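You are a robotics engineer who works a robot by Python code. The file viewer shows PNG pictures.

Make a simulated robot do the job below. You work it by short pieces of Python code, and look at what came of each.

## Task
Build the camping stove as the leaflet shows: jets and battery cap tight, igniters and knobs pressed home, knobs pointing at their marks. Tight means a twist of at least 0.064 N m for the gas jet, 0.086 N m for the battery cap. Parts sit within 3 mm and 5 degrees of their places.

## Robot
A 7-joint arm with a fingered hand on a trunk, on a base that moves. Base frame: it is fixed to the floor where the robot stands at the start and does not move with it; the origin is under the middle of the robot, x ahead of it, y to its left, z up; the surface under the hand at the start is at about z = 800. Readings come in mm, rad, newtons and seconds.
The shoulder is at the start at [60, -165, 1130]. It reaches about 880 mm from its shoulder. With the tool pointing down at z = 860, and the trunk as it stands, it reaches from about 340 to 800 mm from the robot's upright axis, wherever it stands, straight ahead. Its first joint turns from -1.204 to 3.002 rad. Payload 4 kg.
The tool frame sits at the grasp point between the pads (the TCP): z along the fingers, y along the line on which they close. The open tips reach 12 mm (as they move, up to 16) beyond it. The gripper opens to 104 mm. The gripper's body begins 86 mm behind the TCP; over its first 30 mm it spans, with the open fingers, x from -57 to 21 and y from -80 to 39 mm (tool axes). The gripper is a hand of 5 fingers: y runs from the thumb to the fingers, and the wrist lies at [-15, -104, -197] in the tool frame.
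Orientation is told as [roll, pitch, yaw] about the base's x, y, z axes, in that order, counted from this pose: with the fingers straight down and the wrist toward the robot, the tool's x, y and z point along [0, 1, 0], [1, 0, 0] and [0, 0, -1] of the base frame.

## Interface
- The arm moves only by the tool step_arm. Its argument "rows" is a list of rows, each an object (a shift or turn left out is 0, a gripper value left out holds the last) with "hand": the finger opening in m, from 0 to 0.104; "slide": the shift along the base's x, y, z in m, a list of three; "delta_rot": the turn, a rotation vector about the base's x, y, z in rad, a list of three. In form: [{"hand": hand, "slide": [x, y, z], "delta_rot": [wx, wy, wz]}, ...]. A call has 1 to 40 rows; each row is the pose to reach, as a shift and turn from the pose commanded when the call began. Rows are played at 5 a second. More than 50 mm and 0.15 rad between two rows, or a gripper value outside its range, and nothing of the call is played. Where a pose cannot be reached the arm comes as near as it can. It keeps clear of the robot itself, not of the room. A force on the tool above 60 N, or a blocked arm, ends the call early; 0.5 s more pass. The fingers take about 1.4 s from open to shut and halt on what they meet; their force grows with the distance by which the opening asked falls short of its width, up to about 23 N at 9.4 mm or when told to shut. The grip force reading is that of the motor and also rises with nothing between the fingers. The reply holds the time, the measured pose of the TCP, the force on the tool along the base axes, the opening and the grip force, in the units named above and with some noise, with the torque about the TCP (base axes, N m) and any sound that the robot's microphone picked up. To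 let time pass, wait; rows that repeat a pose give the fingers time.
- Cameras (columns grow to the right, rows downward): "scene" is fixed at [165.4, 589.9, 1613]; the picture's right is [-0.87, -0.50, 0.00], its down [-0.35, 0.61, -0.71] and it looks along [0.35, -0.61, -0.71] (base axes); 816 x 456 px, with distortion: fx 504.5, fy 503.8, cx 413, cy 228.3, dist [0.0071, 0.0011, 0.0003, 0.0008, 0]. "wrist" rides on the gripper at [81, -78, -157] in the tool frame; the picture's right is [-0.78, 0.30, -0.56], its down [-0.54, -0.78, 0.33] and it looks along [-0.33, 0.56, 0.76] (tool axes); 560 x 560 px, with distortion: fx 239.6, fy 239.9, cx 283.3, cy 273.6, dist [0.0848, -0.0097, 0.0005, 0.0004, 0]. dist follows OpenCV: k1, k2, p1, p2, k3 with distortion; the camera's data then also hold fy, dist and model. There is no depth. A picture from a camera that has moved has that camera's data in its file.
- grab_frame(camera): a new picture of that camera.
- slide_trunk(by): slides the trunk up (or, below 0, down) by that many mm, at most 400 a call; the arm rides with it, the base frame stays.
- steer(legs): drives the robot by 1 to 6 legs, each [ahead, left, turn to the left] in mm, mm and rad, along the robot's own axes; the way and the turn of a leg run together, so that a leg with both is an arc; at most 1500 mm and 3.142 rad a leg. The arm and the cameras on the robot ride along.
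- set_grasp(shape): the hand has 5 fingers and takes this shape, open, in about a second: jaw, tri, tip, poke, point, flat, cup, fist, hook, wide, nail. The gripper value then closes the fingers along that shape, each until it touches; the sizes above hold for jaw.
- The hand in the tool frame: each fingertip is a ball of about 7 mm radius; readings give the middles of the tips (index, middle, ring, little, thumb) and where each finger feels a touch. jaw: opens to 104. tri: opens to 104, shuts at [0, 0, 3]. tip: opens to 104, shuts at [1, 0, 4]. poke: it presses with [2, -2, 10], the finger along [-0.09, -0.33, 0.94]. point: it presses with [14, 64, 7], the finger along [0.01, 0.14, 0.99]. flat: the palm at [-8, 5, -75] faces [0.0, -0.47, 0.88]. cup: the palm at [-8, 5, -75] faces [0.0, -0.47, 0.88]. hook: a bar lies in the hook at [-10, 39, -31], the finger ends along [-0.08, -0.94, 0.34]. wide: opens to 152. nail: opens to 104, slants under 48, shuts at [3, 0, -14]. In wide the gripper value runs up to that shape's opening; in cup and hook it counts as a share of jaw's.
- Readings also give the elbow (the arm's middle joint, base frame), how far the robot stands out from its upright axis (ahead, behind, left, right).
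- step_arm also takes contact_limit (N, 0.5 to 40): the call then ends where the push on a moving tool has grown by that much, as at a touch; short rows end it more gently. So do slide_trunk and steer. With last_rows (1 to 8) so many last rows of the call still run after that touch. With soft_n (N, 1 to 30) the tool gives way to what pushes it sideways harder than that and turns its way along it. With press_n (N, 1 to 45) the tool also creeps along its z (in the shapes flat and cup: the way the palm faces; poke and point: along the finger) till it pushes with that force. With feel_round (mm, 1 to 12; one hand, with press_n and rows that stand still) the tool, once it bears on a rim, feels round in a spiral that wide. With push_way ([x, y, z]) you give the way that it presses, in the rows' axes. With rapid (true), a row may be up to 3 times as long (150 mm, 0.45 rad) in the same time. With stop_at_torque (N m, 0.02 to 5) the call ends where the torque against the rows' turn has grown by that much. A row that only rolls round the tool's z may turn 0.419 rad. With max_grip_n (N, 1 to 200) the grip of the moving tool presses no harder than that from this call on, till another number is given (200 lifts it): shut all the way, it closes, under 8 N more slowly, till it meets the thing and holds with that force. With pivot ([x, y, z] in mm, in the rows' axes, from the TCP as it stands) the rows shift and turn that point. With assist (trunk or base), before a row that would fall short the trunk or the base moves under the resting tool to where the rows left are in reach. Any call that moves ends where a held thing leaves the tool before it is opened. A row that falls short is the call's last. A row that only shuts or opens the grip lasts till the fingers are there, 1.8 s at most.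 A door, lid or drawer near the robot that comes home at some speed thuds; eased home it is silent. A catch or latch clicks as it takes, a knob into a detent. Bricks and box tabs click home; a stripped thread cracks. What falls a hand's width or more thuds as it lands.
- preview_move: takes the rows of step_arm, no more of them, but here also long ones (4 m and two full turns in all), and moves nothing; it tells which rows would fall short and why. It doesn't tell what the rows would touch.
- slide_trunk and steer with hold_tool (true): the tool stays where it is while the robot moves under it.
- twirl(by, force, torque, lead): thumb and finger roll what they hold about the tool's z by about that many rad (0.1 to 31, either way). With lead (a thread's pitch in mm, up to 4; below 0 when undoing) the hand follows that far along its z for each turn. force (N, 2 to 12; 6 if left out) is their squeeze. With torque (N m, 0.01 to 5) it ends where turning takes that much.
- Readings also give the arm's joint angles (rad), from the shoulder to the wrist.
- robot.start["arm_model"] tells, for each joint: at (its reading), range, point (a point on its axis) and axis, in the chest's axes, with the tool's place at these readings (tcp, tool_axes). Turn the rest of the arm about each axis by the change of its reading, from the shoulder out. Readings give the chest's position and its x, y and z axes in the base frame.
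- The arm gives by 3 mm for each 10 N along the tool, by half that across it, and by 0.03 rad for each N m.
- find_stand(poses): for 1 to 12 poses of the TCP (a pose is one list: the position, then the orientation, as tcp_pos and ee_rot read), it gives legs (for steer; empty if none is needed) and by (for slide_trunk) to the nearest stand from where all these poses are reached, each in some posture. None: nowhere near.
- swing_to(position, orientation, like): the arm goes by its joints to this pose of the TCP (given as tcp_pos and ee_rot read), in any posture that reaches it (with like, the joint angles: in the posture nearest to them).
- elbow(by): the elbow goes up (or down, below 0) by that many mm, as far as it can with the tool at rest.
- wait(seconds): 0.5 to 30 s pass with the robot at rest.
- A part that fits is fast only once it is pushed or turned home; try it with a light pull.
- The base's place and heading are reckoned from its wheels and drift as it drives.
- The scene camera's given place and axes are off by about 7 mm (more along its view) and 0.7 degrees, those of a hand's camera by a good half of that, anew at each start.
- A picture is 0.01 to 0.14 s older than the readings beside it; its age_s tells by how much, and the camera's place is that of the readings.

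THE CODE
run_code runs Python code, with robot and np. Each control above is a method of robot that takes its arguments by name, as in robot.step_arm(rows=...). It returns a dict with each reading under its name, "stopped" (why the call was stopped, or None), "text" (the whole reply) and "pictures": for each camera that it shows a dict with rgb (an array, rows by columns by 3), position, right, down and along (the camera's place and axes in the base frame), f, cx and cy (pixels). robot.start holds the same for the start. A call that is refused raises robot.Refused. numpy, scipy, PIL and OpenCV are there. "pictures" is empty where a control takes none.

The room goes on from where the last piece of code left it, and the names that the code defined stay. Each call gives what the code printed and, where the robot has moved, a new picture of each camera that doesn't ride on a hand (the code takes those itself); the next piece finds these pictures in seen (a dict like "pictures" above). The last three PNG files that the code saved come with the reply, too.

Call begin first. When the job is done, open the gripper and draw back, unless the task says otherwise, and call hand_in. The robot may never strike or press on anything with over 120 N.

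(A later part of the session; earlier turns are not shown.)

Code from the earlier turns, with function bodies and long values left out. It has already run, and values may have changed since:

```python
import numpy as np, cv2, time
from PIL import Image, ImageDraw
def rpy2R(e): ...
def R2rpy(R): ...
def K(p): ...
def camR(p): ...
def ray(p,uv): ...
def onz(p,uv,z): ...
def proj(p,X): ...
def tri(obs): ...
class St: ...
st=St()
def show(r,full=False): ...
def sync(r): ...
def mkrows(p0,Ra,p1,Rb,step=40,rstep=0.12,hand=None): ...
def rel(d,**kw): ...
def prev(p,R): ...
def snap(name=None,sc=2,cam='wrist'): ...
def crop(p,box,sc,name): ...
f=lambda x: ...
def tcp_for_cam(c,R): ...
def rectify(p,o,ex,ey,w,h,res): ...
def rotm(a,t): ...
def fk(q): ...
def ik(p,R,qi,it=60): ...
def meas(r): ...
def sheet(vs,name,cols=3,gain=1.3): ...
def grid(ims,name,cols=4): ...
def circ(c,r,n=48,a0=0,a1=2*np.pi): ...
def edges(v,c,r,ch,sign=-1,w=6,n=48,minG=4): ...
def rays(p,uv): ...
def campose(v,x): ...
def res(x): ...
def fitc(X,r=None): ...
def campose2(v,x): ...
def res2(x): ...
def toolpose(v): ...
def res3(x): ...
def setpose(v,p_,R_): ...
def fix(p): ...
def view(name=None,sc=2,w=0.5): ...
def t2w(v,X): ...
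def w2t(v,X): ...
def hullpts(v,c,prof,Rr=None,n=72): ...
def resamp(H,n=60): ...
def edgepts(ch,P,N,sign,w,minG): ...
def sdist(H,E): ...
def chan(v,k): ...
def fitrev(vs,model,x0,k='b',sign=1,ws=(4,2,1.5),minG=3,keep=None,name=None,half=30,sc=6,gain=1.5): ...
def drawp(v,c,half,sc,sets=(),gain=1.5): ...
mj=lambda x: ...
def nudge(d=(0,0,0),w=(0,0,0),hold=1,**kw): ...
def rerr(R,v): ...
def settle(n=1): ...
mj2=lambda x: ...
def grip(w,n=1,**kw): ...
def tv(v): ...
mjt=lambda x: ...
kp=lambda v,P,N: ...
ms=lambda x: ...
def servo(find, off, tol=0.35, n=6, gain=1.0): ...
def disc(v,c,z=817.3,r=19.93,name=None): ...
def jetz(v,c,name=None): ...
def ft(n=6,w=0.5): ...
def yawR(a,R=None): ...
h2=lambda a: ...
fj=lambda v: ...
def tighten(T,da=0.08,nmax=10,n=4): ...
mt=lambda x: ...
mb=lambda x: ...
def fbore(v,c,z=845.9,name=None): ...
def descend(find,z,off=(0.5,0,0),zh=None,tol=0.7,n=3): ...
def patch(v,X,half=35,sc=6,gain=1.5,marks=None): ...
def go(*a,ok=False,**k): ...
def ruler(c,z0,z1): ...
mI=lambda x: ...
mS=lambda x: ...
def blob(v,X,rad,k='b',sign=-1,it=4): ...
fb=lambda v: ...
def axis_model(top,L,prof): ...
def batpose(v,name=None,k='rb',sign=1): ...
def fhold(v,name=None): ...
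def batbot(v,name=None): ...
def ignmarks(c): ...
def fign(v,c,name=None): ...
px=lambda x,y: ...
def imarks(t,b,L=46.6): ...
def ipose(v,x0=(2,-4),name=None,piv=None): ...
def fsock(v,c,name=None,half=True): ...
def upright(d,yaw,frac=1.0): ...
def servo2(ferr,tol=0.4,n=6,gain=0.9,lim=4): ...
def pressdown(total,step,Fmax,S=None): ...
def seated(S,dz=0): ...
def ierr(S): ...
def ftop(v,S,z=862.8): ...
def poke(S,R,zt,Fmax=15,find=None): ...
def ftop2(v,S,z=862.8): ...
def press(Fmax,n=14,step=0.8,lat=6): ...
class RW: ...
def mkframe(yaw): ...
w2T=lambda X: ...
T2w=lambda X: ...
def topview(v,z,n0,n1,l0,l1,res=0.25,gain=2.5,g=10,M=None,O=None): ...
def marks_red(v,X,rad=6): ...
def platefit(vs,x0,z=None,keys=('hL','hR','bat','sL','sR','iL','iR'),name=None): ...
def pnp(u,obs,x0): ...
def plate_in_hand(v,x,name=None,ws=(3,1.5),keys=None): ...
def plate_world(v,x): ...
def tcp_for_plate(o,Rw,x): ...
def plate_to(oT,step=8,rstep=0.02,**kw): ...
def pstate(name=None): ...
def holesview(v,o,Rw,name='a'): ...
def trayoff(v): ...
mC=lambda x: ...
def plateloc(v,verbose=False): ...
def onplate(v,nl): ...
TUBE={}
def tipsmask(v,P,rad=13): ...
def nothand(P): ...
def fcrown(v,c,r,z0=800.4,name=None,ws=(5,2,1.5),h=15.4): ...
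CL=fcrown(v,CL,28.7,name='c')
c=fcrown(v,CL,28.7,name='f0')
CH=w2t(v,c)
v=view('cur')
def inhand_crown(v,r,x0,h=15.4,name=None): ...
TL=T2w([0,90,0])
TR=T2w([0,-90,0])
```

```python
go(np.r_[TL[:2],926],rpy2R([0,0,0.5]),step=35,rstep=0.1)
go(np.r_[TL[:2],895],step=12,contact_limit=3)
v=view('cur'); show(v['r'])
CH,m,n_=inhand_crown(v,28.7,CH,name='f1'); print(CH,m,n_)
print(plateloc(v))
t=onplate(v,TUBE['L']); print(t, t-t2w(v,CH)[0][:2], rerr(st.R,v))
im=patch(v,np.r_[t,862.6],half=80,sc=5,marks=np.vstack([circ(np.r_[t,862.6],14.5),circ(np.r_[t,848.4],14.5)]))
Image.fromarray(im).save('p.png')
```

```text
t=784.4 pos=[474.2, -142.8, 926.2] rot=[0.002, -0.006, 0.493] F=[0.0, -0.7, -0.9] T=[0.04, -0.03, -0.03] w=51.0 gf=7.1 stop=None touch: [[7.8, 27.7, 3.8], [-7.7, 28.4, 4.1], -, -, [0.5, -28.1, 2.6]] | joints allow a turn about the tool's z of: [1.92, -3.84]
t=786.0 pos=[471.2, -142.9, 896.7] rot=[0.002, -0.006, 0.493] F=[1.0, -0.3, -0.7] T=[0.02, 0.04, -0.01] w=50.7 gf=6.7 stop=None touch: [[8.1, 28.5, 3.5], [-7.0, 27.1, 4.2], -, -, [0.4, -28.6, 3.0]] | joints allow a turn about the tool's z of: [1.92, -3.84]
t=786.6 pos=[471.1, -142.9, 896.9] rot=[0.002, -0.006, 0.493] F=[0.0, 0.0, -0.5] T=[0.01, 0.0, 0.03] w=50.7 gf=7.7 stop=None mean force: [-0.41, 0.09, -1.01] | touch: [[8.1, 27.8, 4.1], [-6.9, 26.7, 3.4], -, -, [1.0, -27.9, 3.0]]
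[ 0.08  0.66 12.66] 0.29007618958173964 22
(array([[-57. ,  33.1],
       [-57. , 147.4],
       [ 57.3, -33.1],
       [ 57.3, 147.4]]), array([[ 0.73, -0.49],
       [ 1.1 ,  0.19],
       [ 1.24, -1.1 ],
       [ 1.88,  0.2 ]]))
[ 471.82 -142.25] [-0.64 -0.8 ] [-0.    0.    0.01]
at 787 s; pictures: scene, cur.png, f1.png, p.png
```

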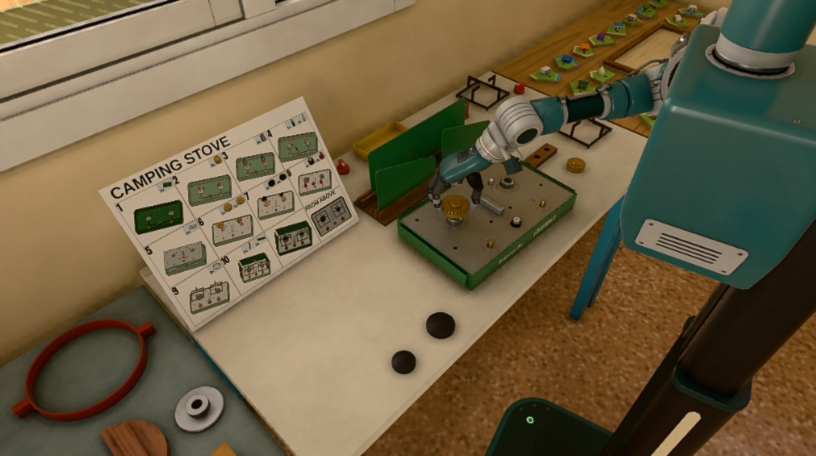

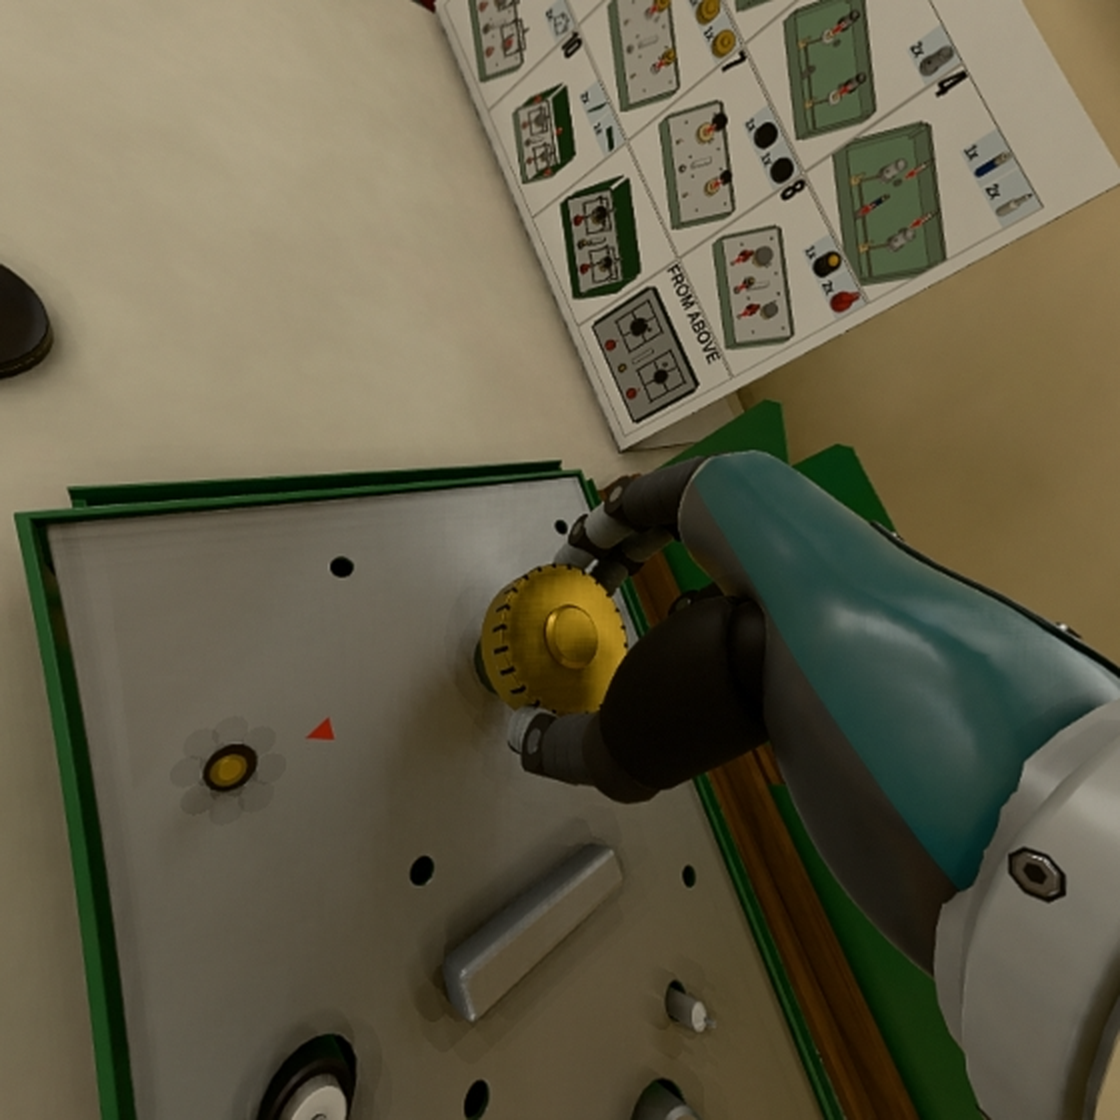

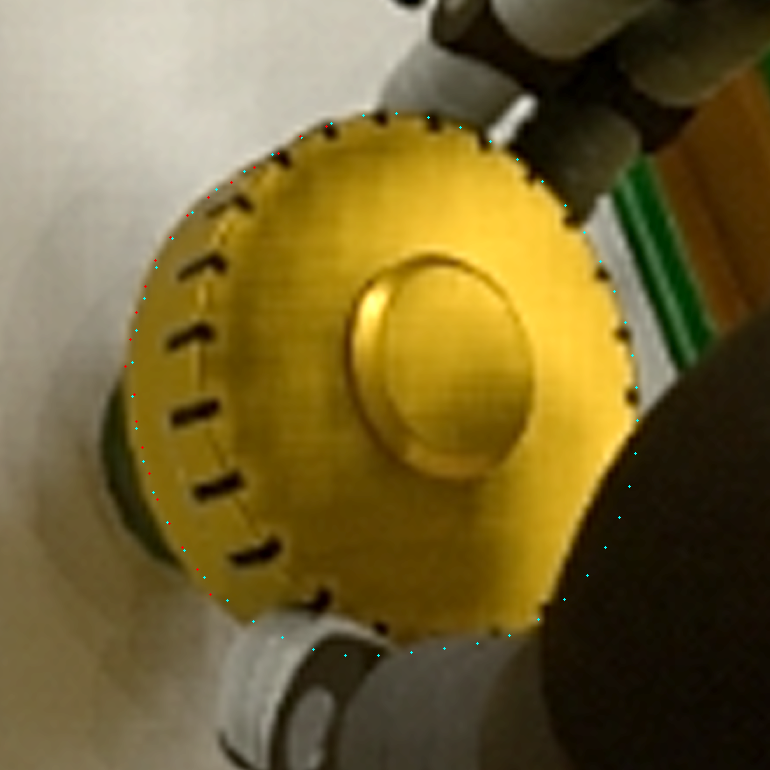

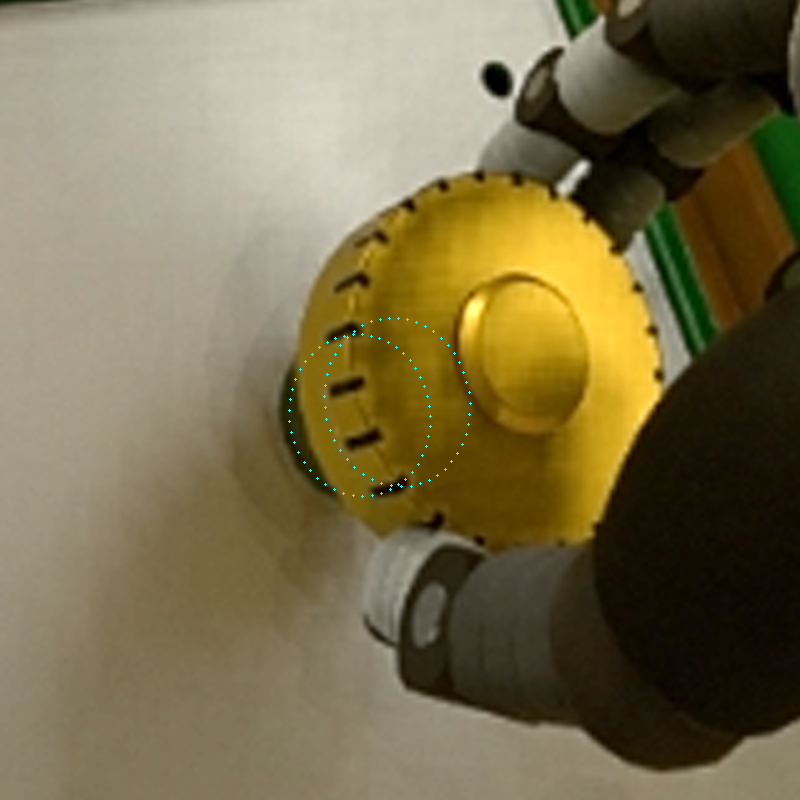

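```python
CH=np.array([1.2,-0.4,12.66])
go(np.r_[st.p[:2],878],step=6,contact_limit=2.5)
v,e=servo(lambda v:onplate(v,TUBE['L']),CH,tol=0.5,n=5)
z0=v['p'][2]; print(z0,st.p)
r=go(st.p-[0,0,18],step=1.2,contact_limit=2.0)
v=view('cur'); show(v['r']); print(v['p'], 'bottom z',t2w(v,CH)[0])
```

```text
t=787.7 pos=[471.3, -143.4, 878.1] rot=[0.003, -0.008, 0.493] F=[-1.3, 0.2, -0.2] T=[0.0, 0.0, -0.01] w=50.6 gf=6.7 stop=None touch: [[8.2, 27.8, 3.8], [-7.0, 27.8, 4.0], -, -, [-0.1, -27.9, 2.4]] | joints allow a turn about the tool's z of: [2.094, -3.84]
servo 0 [ 471.22 -142.87] err [ 1.66 -1.31] z 878.5 rot [-3.79  3.87  7.07]
servo 1 [ 471.95 -141.62] err [-0.42  0.04] z 879.1 rot [-4.94  3.23  6.44]
879.0909846666857 [ 473.25 -142.6   878.  ]
t=792.3 pos=[472.8, -142.9, 866.9] rot=[0.002, -0.004, 0.495] F=[-1.0, -0.1, -0.5] T=[0.01, 0.01, 0.03] w=50.6 gf=6.9 stop=stopped in row 12: the force on the tool changed by as much as was asked; the commanded pose now lies on the row's line, as far along as the tool got touch: [[7.9, 27.5, 4.3], [-7.0, 26.9, 4.3], -, -, [-0.1, -27.5, 2.7]] | joints allow a turn about the tool's z of: [2.094, -3.665] | stopped in row 12: the force on the tool changed by as much as was asked; the commanded pose now lies on the row's line, as far along as the tool got
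t=792.8 pos=[472.8, -142.9, 866.9] rot=[0.002, -0.004, 0.495] F=[-1.4, 0.4, -0.4] T=[-0.04, 0.01, -0.04] w=50.6 gf=6.7 stop=None mean force: [-0.86, 0.07, -0.85] | touch: [[8.4, 28.7, 3.8], [-7.5, 27.3, 3.5], -, -, [0.0, -28.2, 3.5]]
[ 473.19 -142.73  866.83] bottom z [ 472.32 -141.81  854.17]
at 793 s; pictures: scene, cur.png
```

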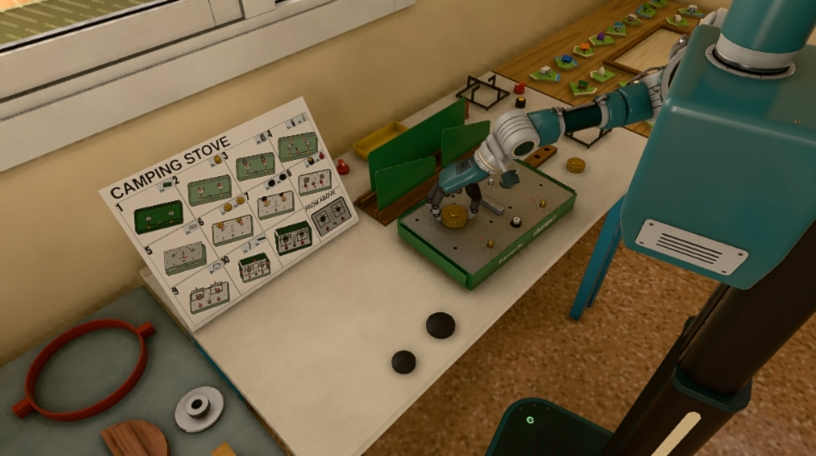

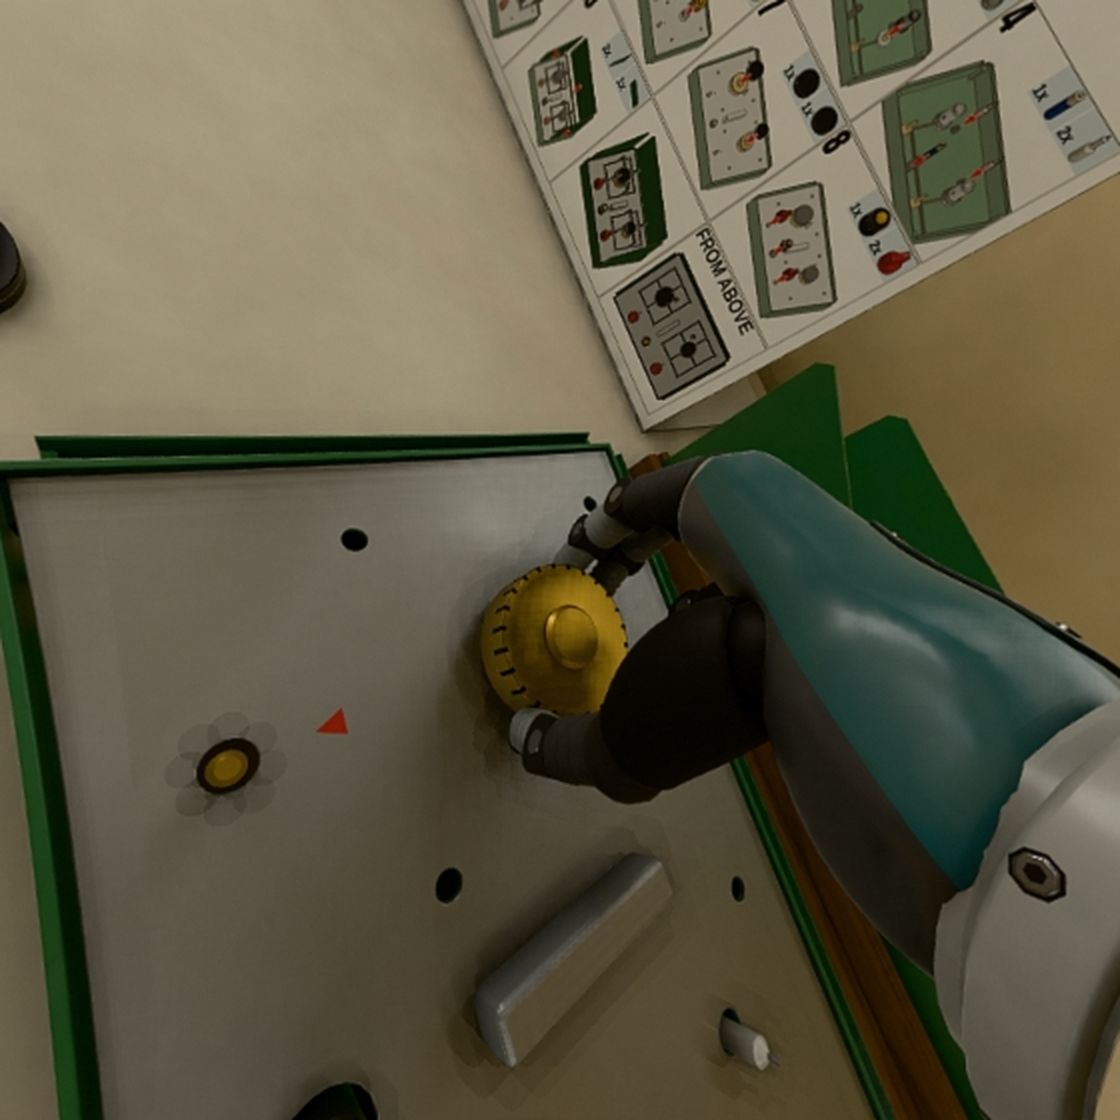

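```python
for i in range(4):
    r=go(st.p-[0,0,0.7],hold=3,q=True); print(r['tcp_pos'],r['mean force'] if 'mean force' in r else r['ft_force'])
    F=r.get('mean force',r['ft_force'])
    if F[2]>1.5: break
v=view('cur'); show(v['r']); print(v['p'], 'bottom z',t2w(v,CH)[0])
```

```text
[472.4, -143.2, 866.6] [-0.18, 0.91, 0.2]
[471.9, -143.5, 866.5] [-0.32, 0.03, 1.2]
[472.1, -143.4, 866.2] [-1.33, 0.61, 3.02]
t=796.0 pos=[472.1, -143.4, 866.2] rot=[0.001, -0.008, 0.494] F=[-0.6, 0.1, 2.8] T=[0.0, 0.01, -0.04] w=50.6 gf=6.9 stop=None mean force: [-1.63, 0.03, 3.0] | touch: [[8.2, 29.4, 4.2], [-7.2, 27.1, 2.8], -, -, [0.1, -28.6, 2.5]]
[ 473.08 -142.93  865.84] bottom z [ 472.22 -142.01  853.18]
at 796 s; pictures: scene, cur.png
```

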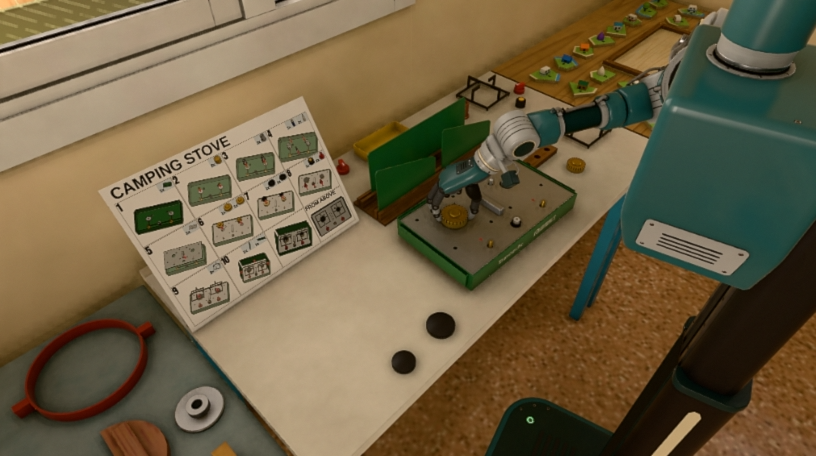

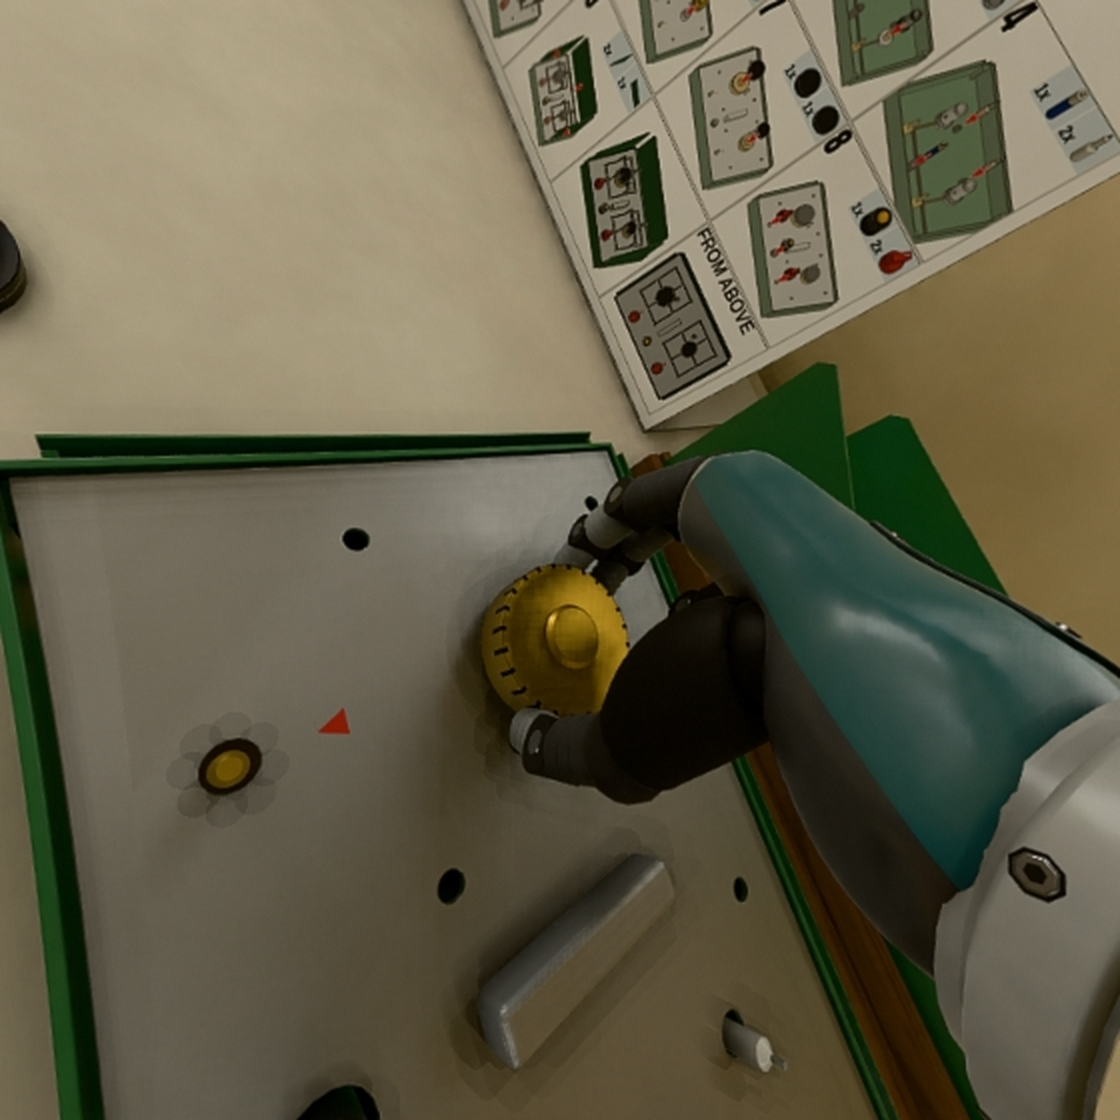

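```python
go(st.p+[0,0,1],q=True)
grip(72,1)
go(st.p+[0,0,50],step=12)
v=view('cur'); VcL=v
c=fcrown(v,t,28.7,z0=853.7,name='f0'); print(c, c[:2]-onplate(v,[0,90.2]))
go(np.r_[st.p[:2],926],step=20)
CS=np.array([305.4,-520.6,800.4])
go(np.r_[CS[:2],926],rpy2R([0,0,-0.1]),step=35,rstep=0.1,hand=64)
go(np.r_[CS[:2],860],step=20,contact_limit=3)
v=view('cur2'); c=fcrown(v,CS,23,name='f1'); print(c); CS=c; show(v['r'])
```

```text
t=797.9 pos=[473.0, -145.4, 864.9] rot=[0.001, -0.004, 0.495] F=[-0.3, 0.2, 0.0] T=[-0.02, 0.0, 0.01] w=72.8 gf=0.1 stop=None mean force: [-0.56, 0.2, 0.59] | joints allow a turn about the tool's z of: [2.094, -3.665]
t=799.4 pos=[473.0, -144.4, 914.7] rot=[0.002, -0.005, 0.493] F=[0.1, 0.1, -0.6] T=[-0.01, 0.0, 0.0] w=72.9 gf=0.0 stop=None joints allow a turn about the tool's z of: [1.396, -3.84]
[ 473.07 -142.89  853.7 ] [ 1.54 -0.85]
t=800.5 pos=[472.5, -143.1, 926.7] rot=[0.002, -0.009, 0.493] F=[0.1, 0.3, 0.2] T=[0.01, -0.01, 0.01] w=72.9 gf=0.0 stop=None joints allow a turn about the tool's z of: [1.92, -3.84]
t=803.5 pos=[304.7, -520.6, 924.3] rot=[0.001, -0.004, -0.099] F=[-0.1, -0.2, -0.7] T=[-0.01, -0.03, 0.0] w=64.3 gf=0.0 stop=None joints allow a turn about the tool's z of: [2.618, -6.283]
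t=807.3 pos=[305.2, -522.1, 861.7] rot=[-0.001, -0.004, -0.099] F=[-0.4, 0.0, -0.2] T=[-0.01, 0.04, 0.03] w=64.3 gf=0.0 stop=None joints allow a turn about the tool's z of: [2.618, -5.236]
[ 305.27 -521.03  800.4 ]
t=807.8 pos=[304.9, -522.0, 861.6] rot=[-0.001, -0.004, -0.099] F=[-0.7, 0.0, -0.1] T=[0.02, 0.01, 0.0] w=64.3 gf=0.0 stop=None mean force: [0.58, -0.08, -0.1]
at 808 s; pictures: scene, f0.png, cur2.png, f1.png
```

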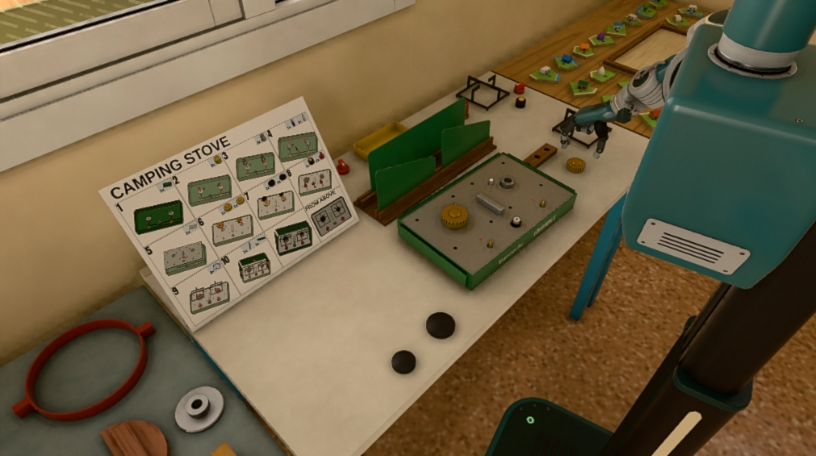

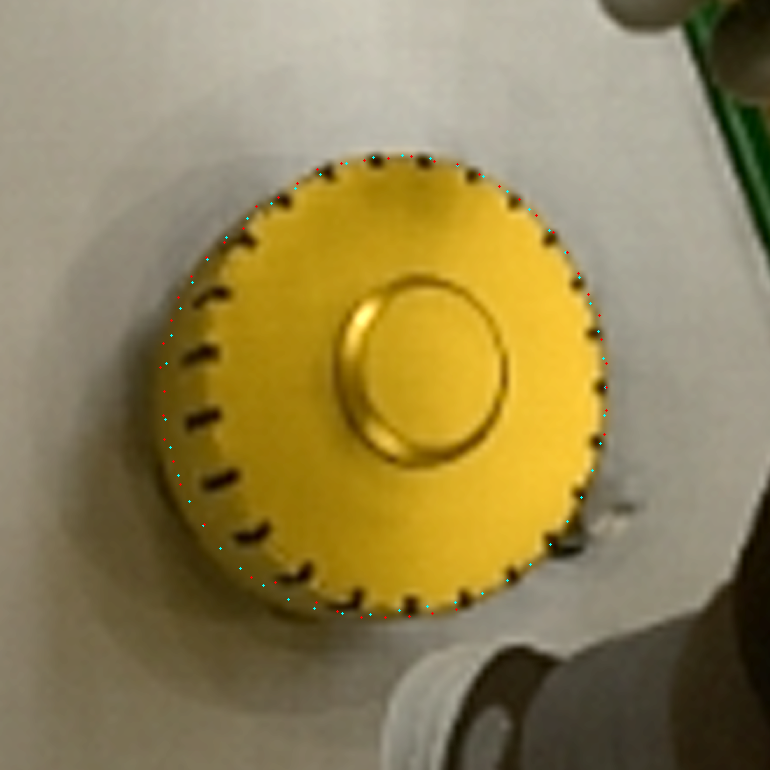

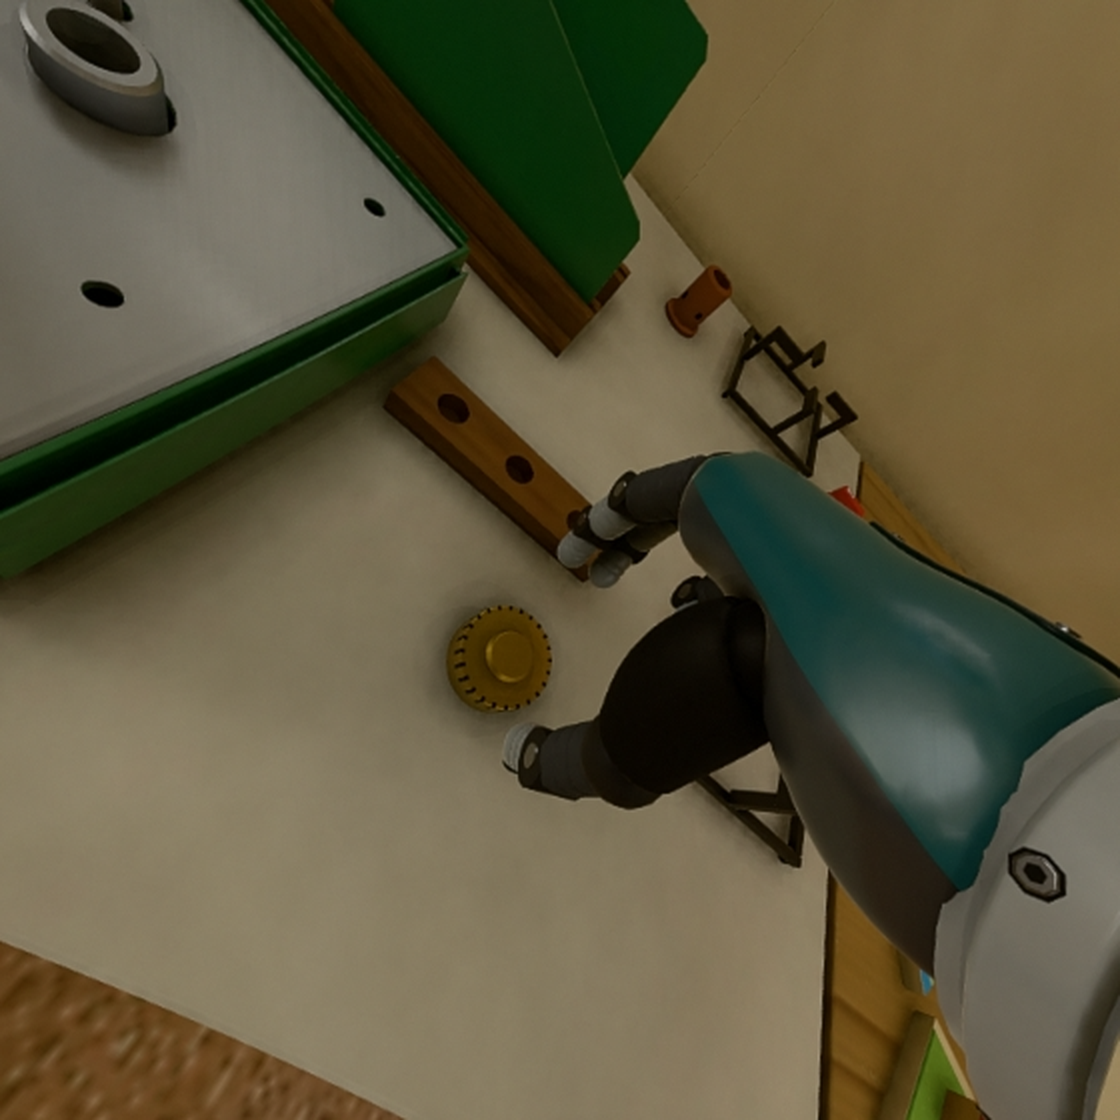

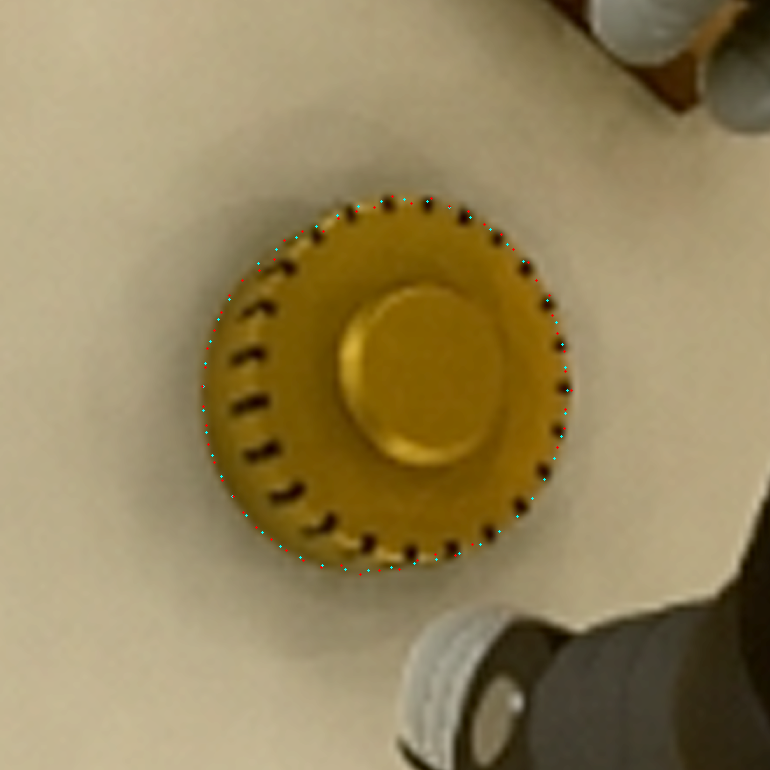

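```python
print(onz(v,h2([583,580]),800.4),onz(v,h2([384,404]),800.4))
v=descend(lambda v:fcrown(v,CS,23),814.2,off=(0.7,0,0),zh=835)
print(v['p'],st.p)
if v['p'][2]>814.3:
    nudge([0,0,813.6-v['p'][2]],contact_limit=3)
r=grip(52,1,max_grip_n=7)
r=grip(30,2,max_grip_n=7)
v=view('cur'); show(v['r'])
c=fcrown(v,CS,23,name='f0'); CH=w2t(v,c); print(c,CH)
```

```text
[ 369.51 -560.19  800.4 ] [ 405.33 -423.92  800.4 ]
t=809.2 pos=[305.0, -521.6, 835.1] rot=[0.001, -0.004, -0.099] F=[-1.1, 0.0, -0.3] T=[0.0, 0.03, -0.02] w=64.3 gf=0.1 stop=None joints allow a turn about the tool's z of: [2.618, -5.061]
servo 0 [ 305.36 -520.88  800.4 ] err [0.81 0.36] z 835.5 rot [ 1.34  3.15 -0.82]
servo 1 [ 304.78 -521.06  800.4 ] err [ 0.15 -0.7 ] z 836.3 rot [ 1.22  2.58 -0.18]
servo 2 [ 304.72 -521.07  800.4 ] err [ 0.03 -0.67] z 836.3 rot [ 1.22  2.65 -0.17]
t=815.6 pos=[304.8, -522.8, 815.7] rot=[-0.007, -0.001, -0.101] F=[-0.1, 0.5, 0.8] T=[0.01, 0.01, 0.01] w=64.3 gf=0.0 stop=None joints allow a turn about the tool's z of: [0.0, 0.0]
servo 0 [ 305.23 -521.24  800.4 ] err [0.21 0.54] z 815.2 rot [ 5.19 -1.    0.49]
[ 304.95 -522.49  815.19] [ 304.95 -522.49  813.53]
t=817.7 pos=[304.7, -521.7, 812.1] rot=[-0.007, -0.001, -0.101] F=[0.1, 0.4, 0.8] T=[0.0, 0.01, -0.01] w=51.4 gf=0.0 stop=None mean force: [0.41, 0.01, 0.35] | joints allow a turn about the tool's z of: [0.0, 0.0]
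t=819.0 pos=[304.7, -521.8, 811.9] rot=[-0.007, 0.001, -0.101] F=[0.2, -0.2, 0.4] T=[-0.02, 0.02, 0.0] w=40.6 gf=7.4 stop=None mean force: [-0.1, -0.09, 0.25] | touch: [[7.4, 23.0, 3.5], [-6.7, 21.7, 3.9], -, -, [0.0, -21.6, 2.8]] | joints allow a turn about the tool's z of: [0.0, 0.0]
t=819.5 pos=[304.7, -521.8, 811.9] rot=[-0.007, 0.001, -0.101] F=[-0.4, 1.0, 0.0] T=[0.0, 0.0, 0.0] w=40.9 gf=7.3 stop=None mean force: [0.0, 0.19, 0.29] | touch: [[7.0, 24.2, 3.2], [-6.8, 22.2, 2.8], -, -, [0.6, -22.4, 3.6]]
[ 305.42 -521.17  800.4 ] [ 0.64  0.6  11.81]
at 820 s; pictures: scene, cur.png, f0.png
```

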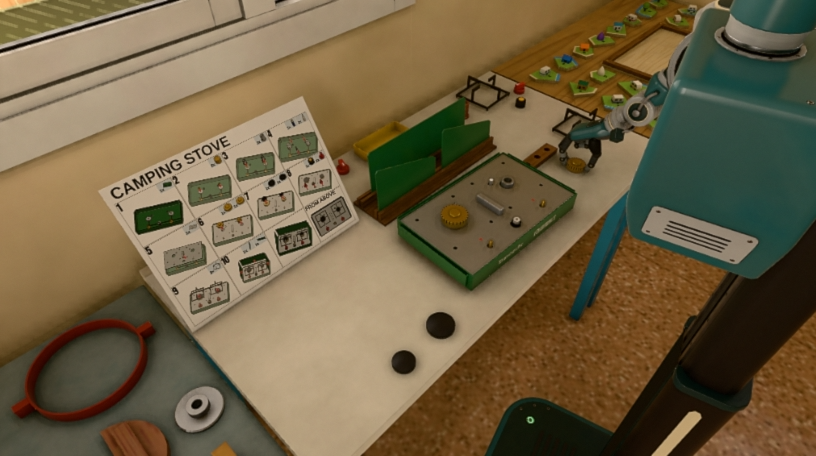

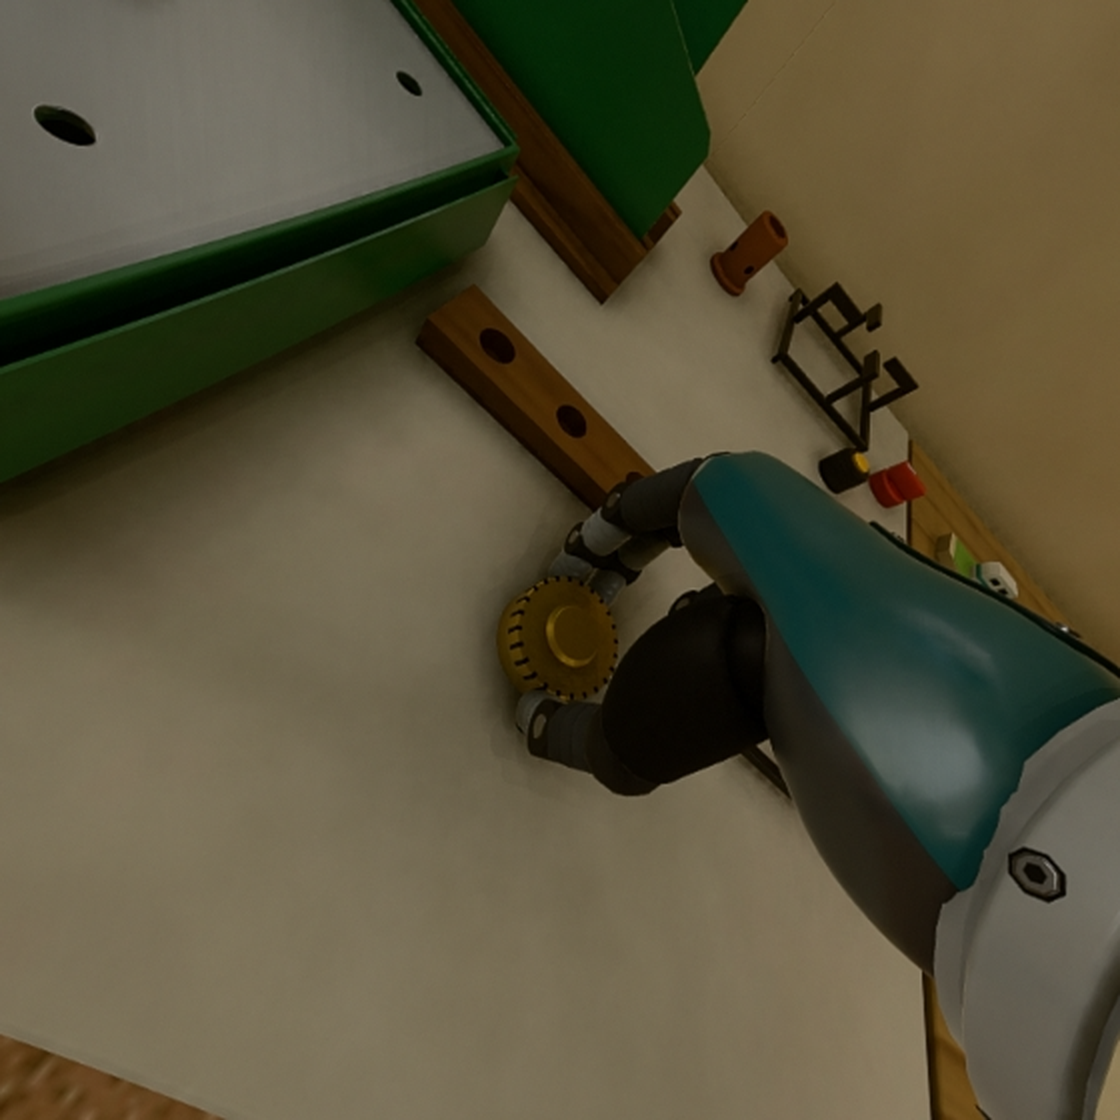

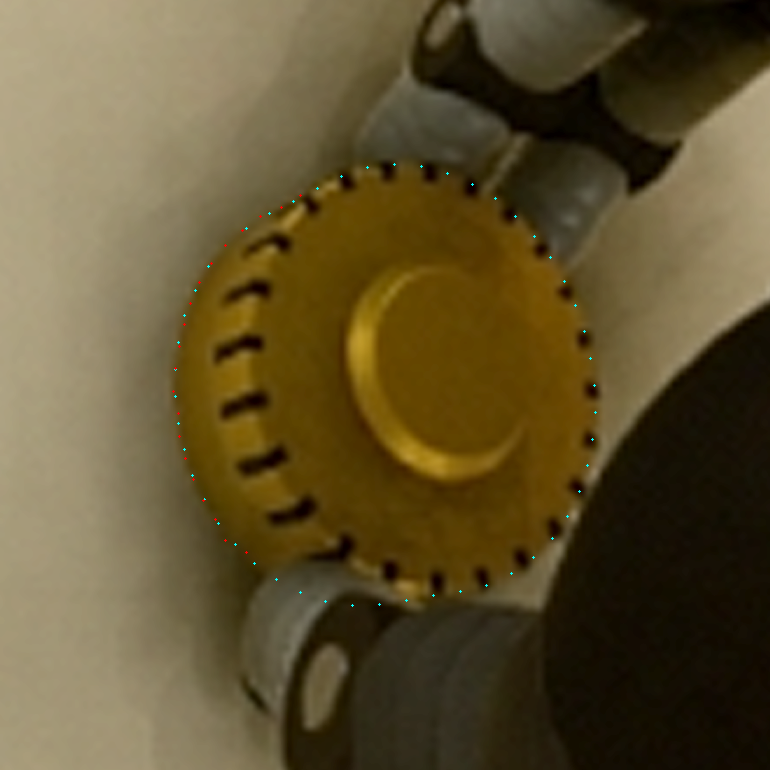

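```python
st.p[2]-=1.6
go(st.p+[0,0,15],step=6); go(np.r_[st.p[:2],915],step=25)
print(prev(np.r_[TR[:2],870],rpy2R([0,0,-0.5]))['text'])
go(np.r_[TR[:2],915],rpy2R([0,0,-0.5]),step=30,rstep=0.1)
go(np.r_[TR[:2],895],step=12,contact_limit=3)
v=view('cur'); show(v['r'])
print(inhand_crown(v,23,CH,name='f1'))
print(plateloc(v))
t=onplate(v,TUBE['R']); print(t, t-t2w(v,CH)[0][:2], rerr(st.R,v))
im=patch(v,np.r_[t,862.6],half=80,sc=5,marks=np.vstack([circ(np.r_[t,862.6],14.5),circ(np.r_[t,848.4],14.5)]))
Image.fromarray(im).save('p.png')
```

```text
t=820.6 pos=[306.1, -523.0, 828.3] rot=[-0.007, 0.001, -0.101] F=[0.0, 1.0, -1.1] T=[0.01, -0.02, -0.03] w=40.9 gf=6.9 stop=None touch: [[6.7, 22.8, 4.5], [-6.9, 22.0, 5.0], -, -, [0.0, -22.2, 2.6]] | joints allow a turn about the tool's z of: [0.0, 0.0]
t=822.6 pos=[305.3, -519.5, 915.5] rot=[-0.005, 0.001, -0.101] F=[0.3, -0.6, -0.4] T=[0.01, 0.02, 0.01] w=40.3 gf=7.0 stop=None touch: [[6.6, 22.2, 3.6], [-7.3, 21.5, 3.6], -, -, [-1.4, -21.9, 3.0]] | joints allow a turn about the tool's z of: [0.0, 0.0]
every row is in reach
fingertips at the last pose, as now bent (base frame): [[447.0, -318.0, 866.0], [438.0, -334.0, 866.0], [403.0, -333.0, 936.0], [396.0, -342.0, 940.0], [394.0, -300.0, 867.0]]
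every row is in reach
fingertips at the last pose, as now bent (base frame): [[447.0, -318.0, 866.0], [438.0, -334.0, 866.0], [403.0, -333.0, 936.0], [396.0, -342.0, 940.0], [394.0, -300.0, 867.0]]
t=825.8 pos=[419.6, -313.9, 913.8] rot=[-0.004, 0.005, -0.497] F=[0.4, 0.1, -1.8] T=[-0.01, 0.02, -0.03] w=40.1 gf=7.4 stop=None touch: [[6.8, 22.5, 4.2], [-7.4, 20.8, 4.2], -, -, [-0.4, -21.7, 2.7]] | joints allow a turn about the tool's z of: [1.571, -0.873]
t=827.0 pos=[418.3, -312.3, 895.1] rot=[-0.004, 0.005, -0.497] F=[0.6, 0.6, -0.2] T=[-0.01, 0.01, 0.02] w=40.1 gf=7.0 stop=None touch: [[7.0, 22.7, 3.6], [-6.8, 22.0, 3.9], -, -, [-0.9, -21.4, 3.5]] | joints allow a turn about the tool's z of: [1.571, -0.873]
t=827.5 pos=[418.3, -312.3, 895.2] rot=[-0.004, 0.005, -0.497] F=[-0.5, -0.2, -0.2] T=[-0.01, 0.02, 0.0] w=40.1 gf=6.7 stop=None mean force: [-0.14, 0.27, -0.54] | touch: [[7.3, 23.0, 4.6], [-7.0, 21.7, 4.6], -, -, [0.4, -21.6, 2.8]]
(array([ 0.41,  0.95, 11.81]), 0.15817710976654098, 21)
(array([[ -57. , -147.4],
       [ -57. ,  -33.1],
       [ -57. ,   33.1],
       [  57.3,  -33.1],
       [  57.3,   33.1]]), array([[ 0.13, -0.26],
       [ 0.49,  0.29],
       [ 0.54,  0.45],
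       [ 1.02,  0.17],
       [ 1.15,  0.35]]))
[ 416.69 -313.5 ] [-1.91 -1.62] [ 0.   -0.01 -0.  ]
at 828 s; pictures: scene, cur.png, f1.png, p.png
```

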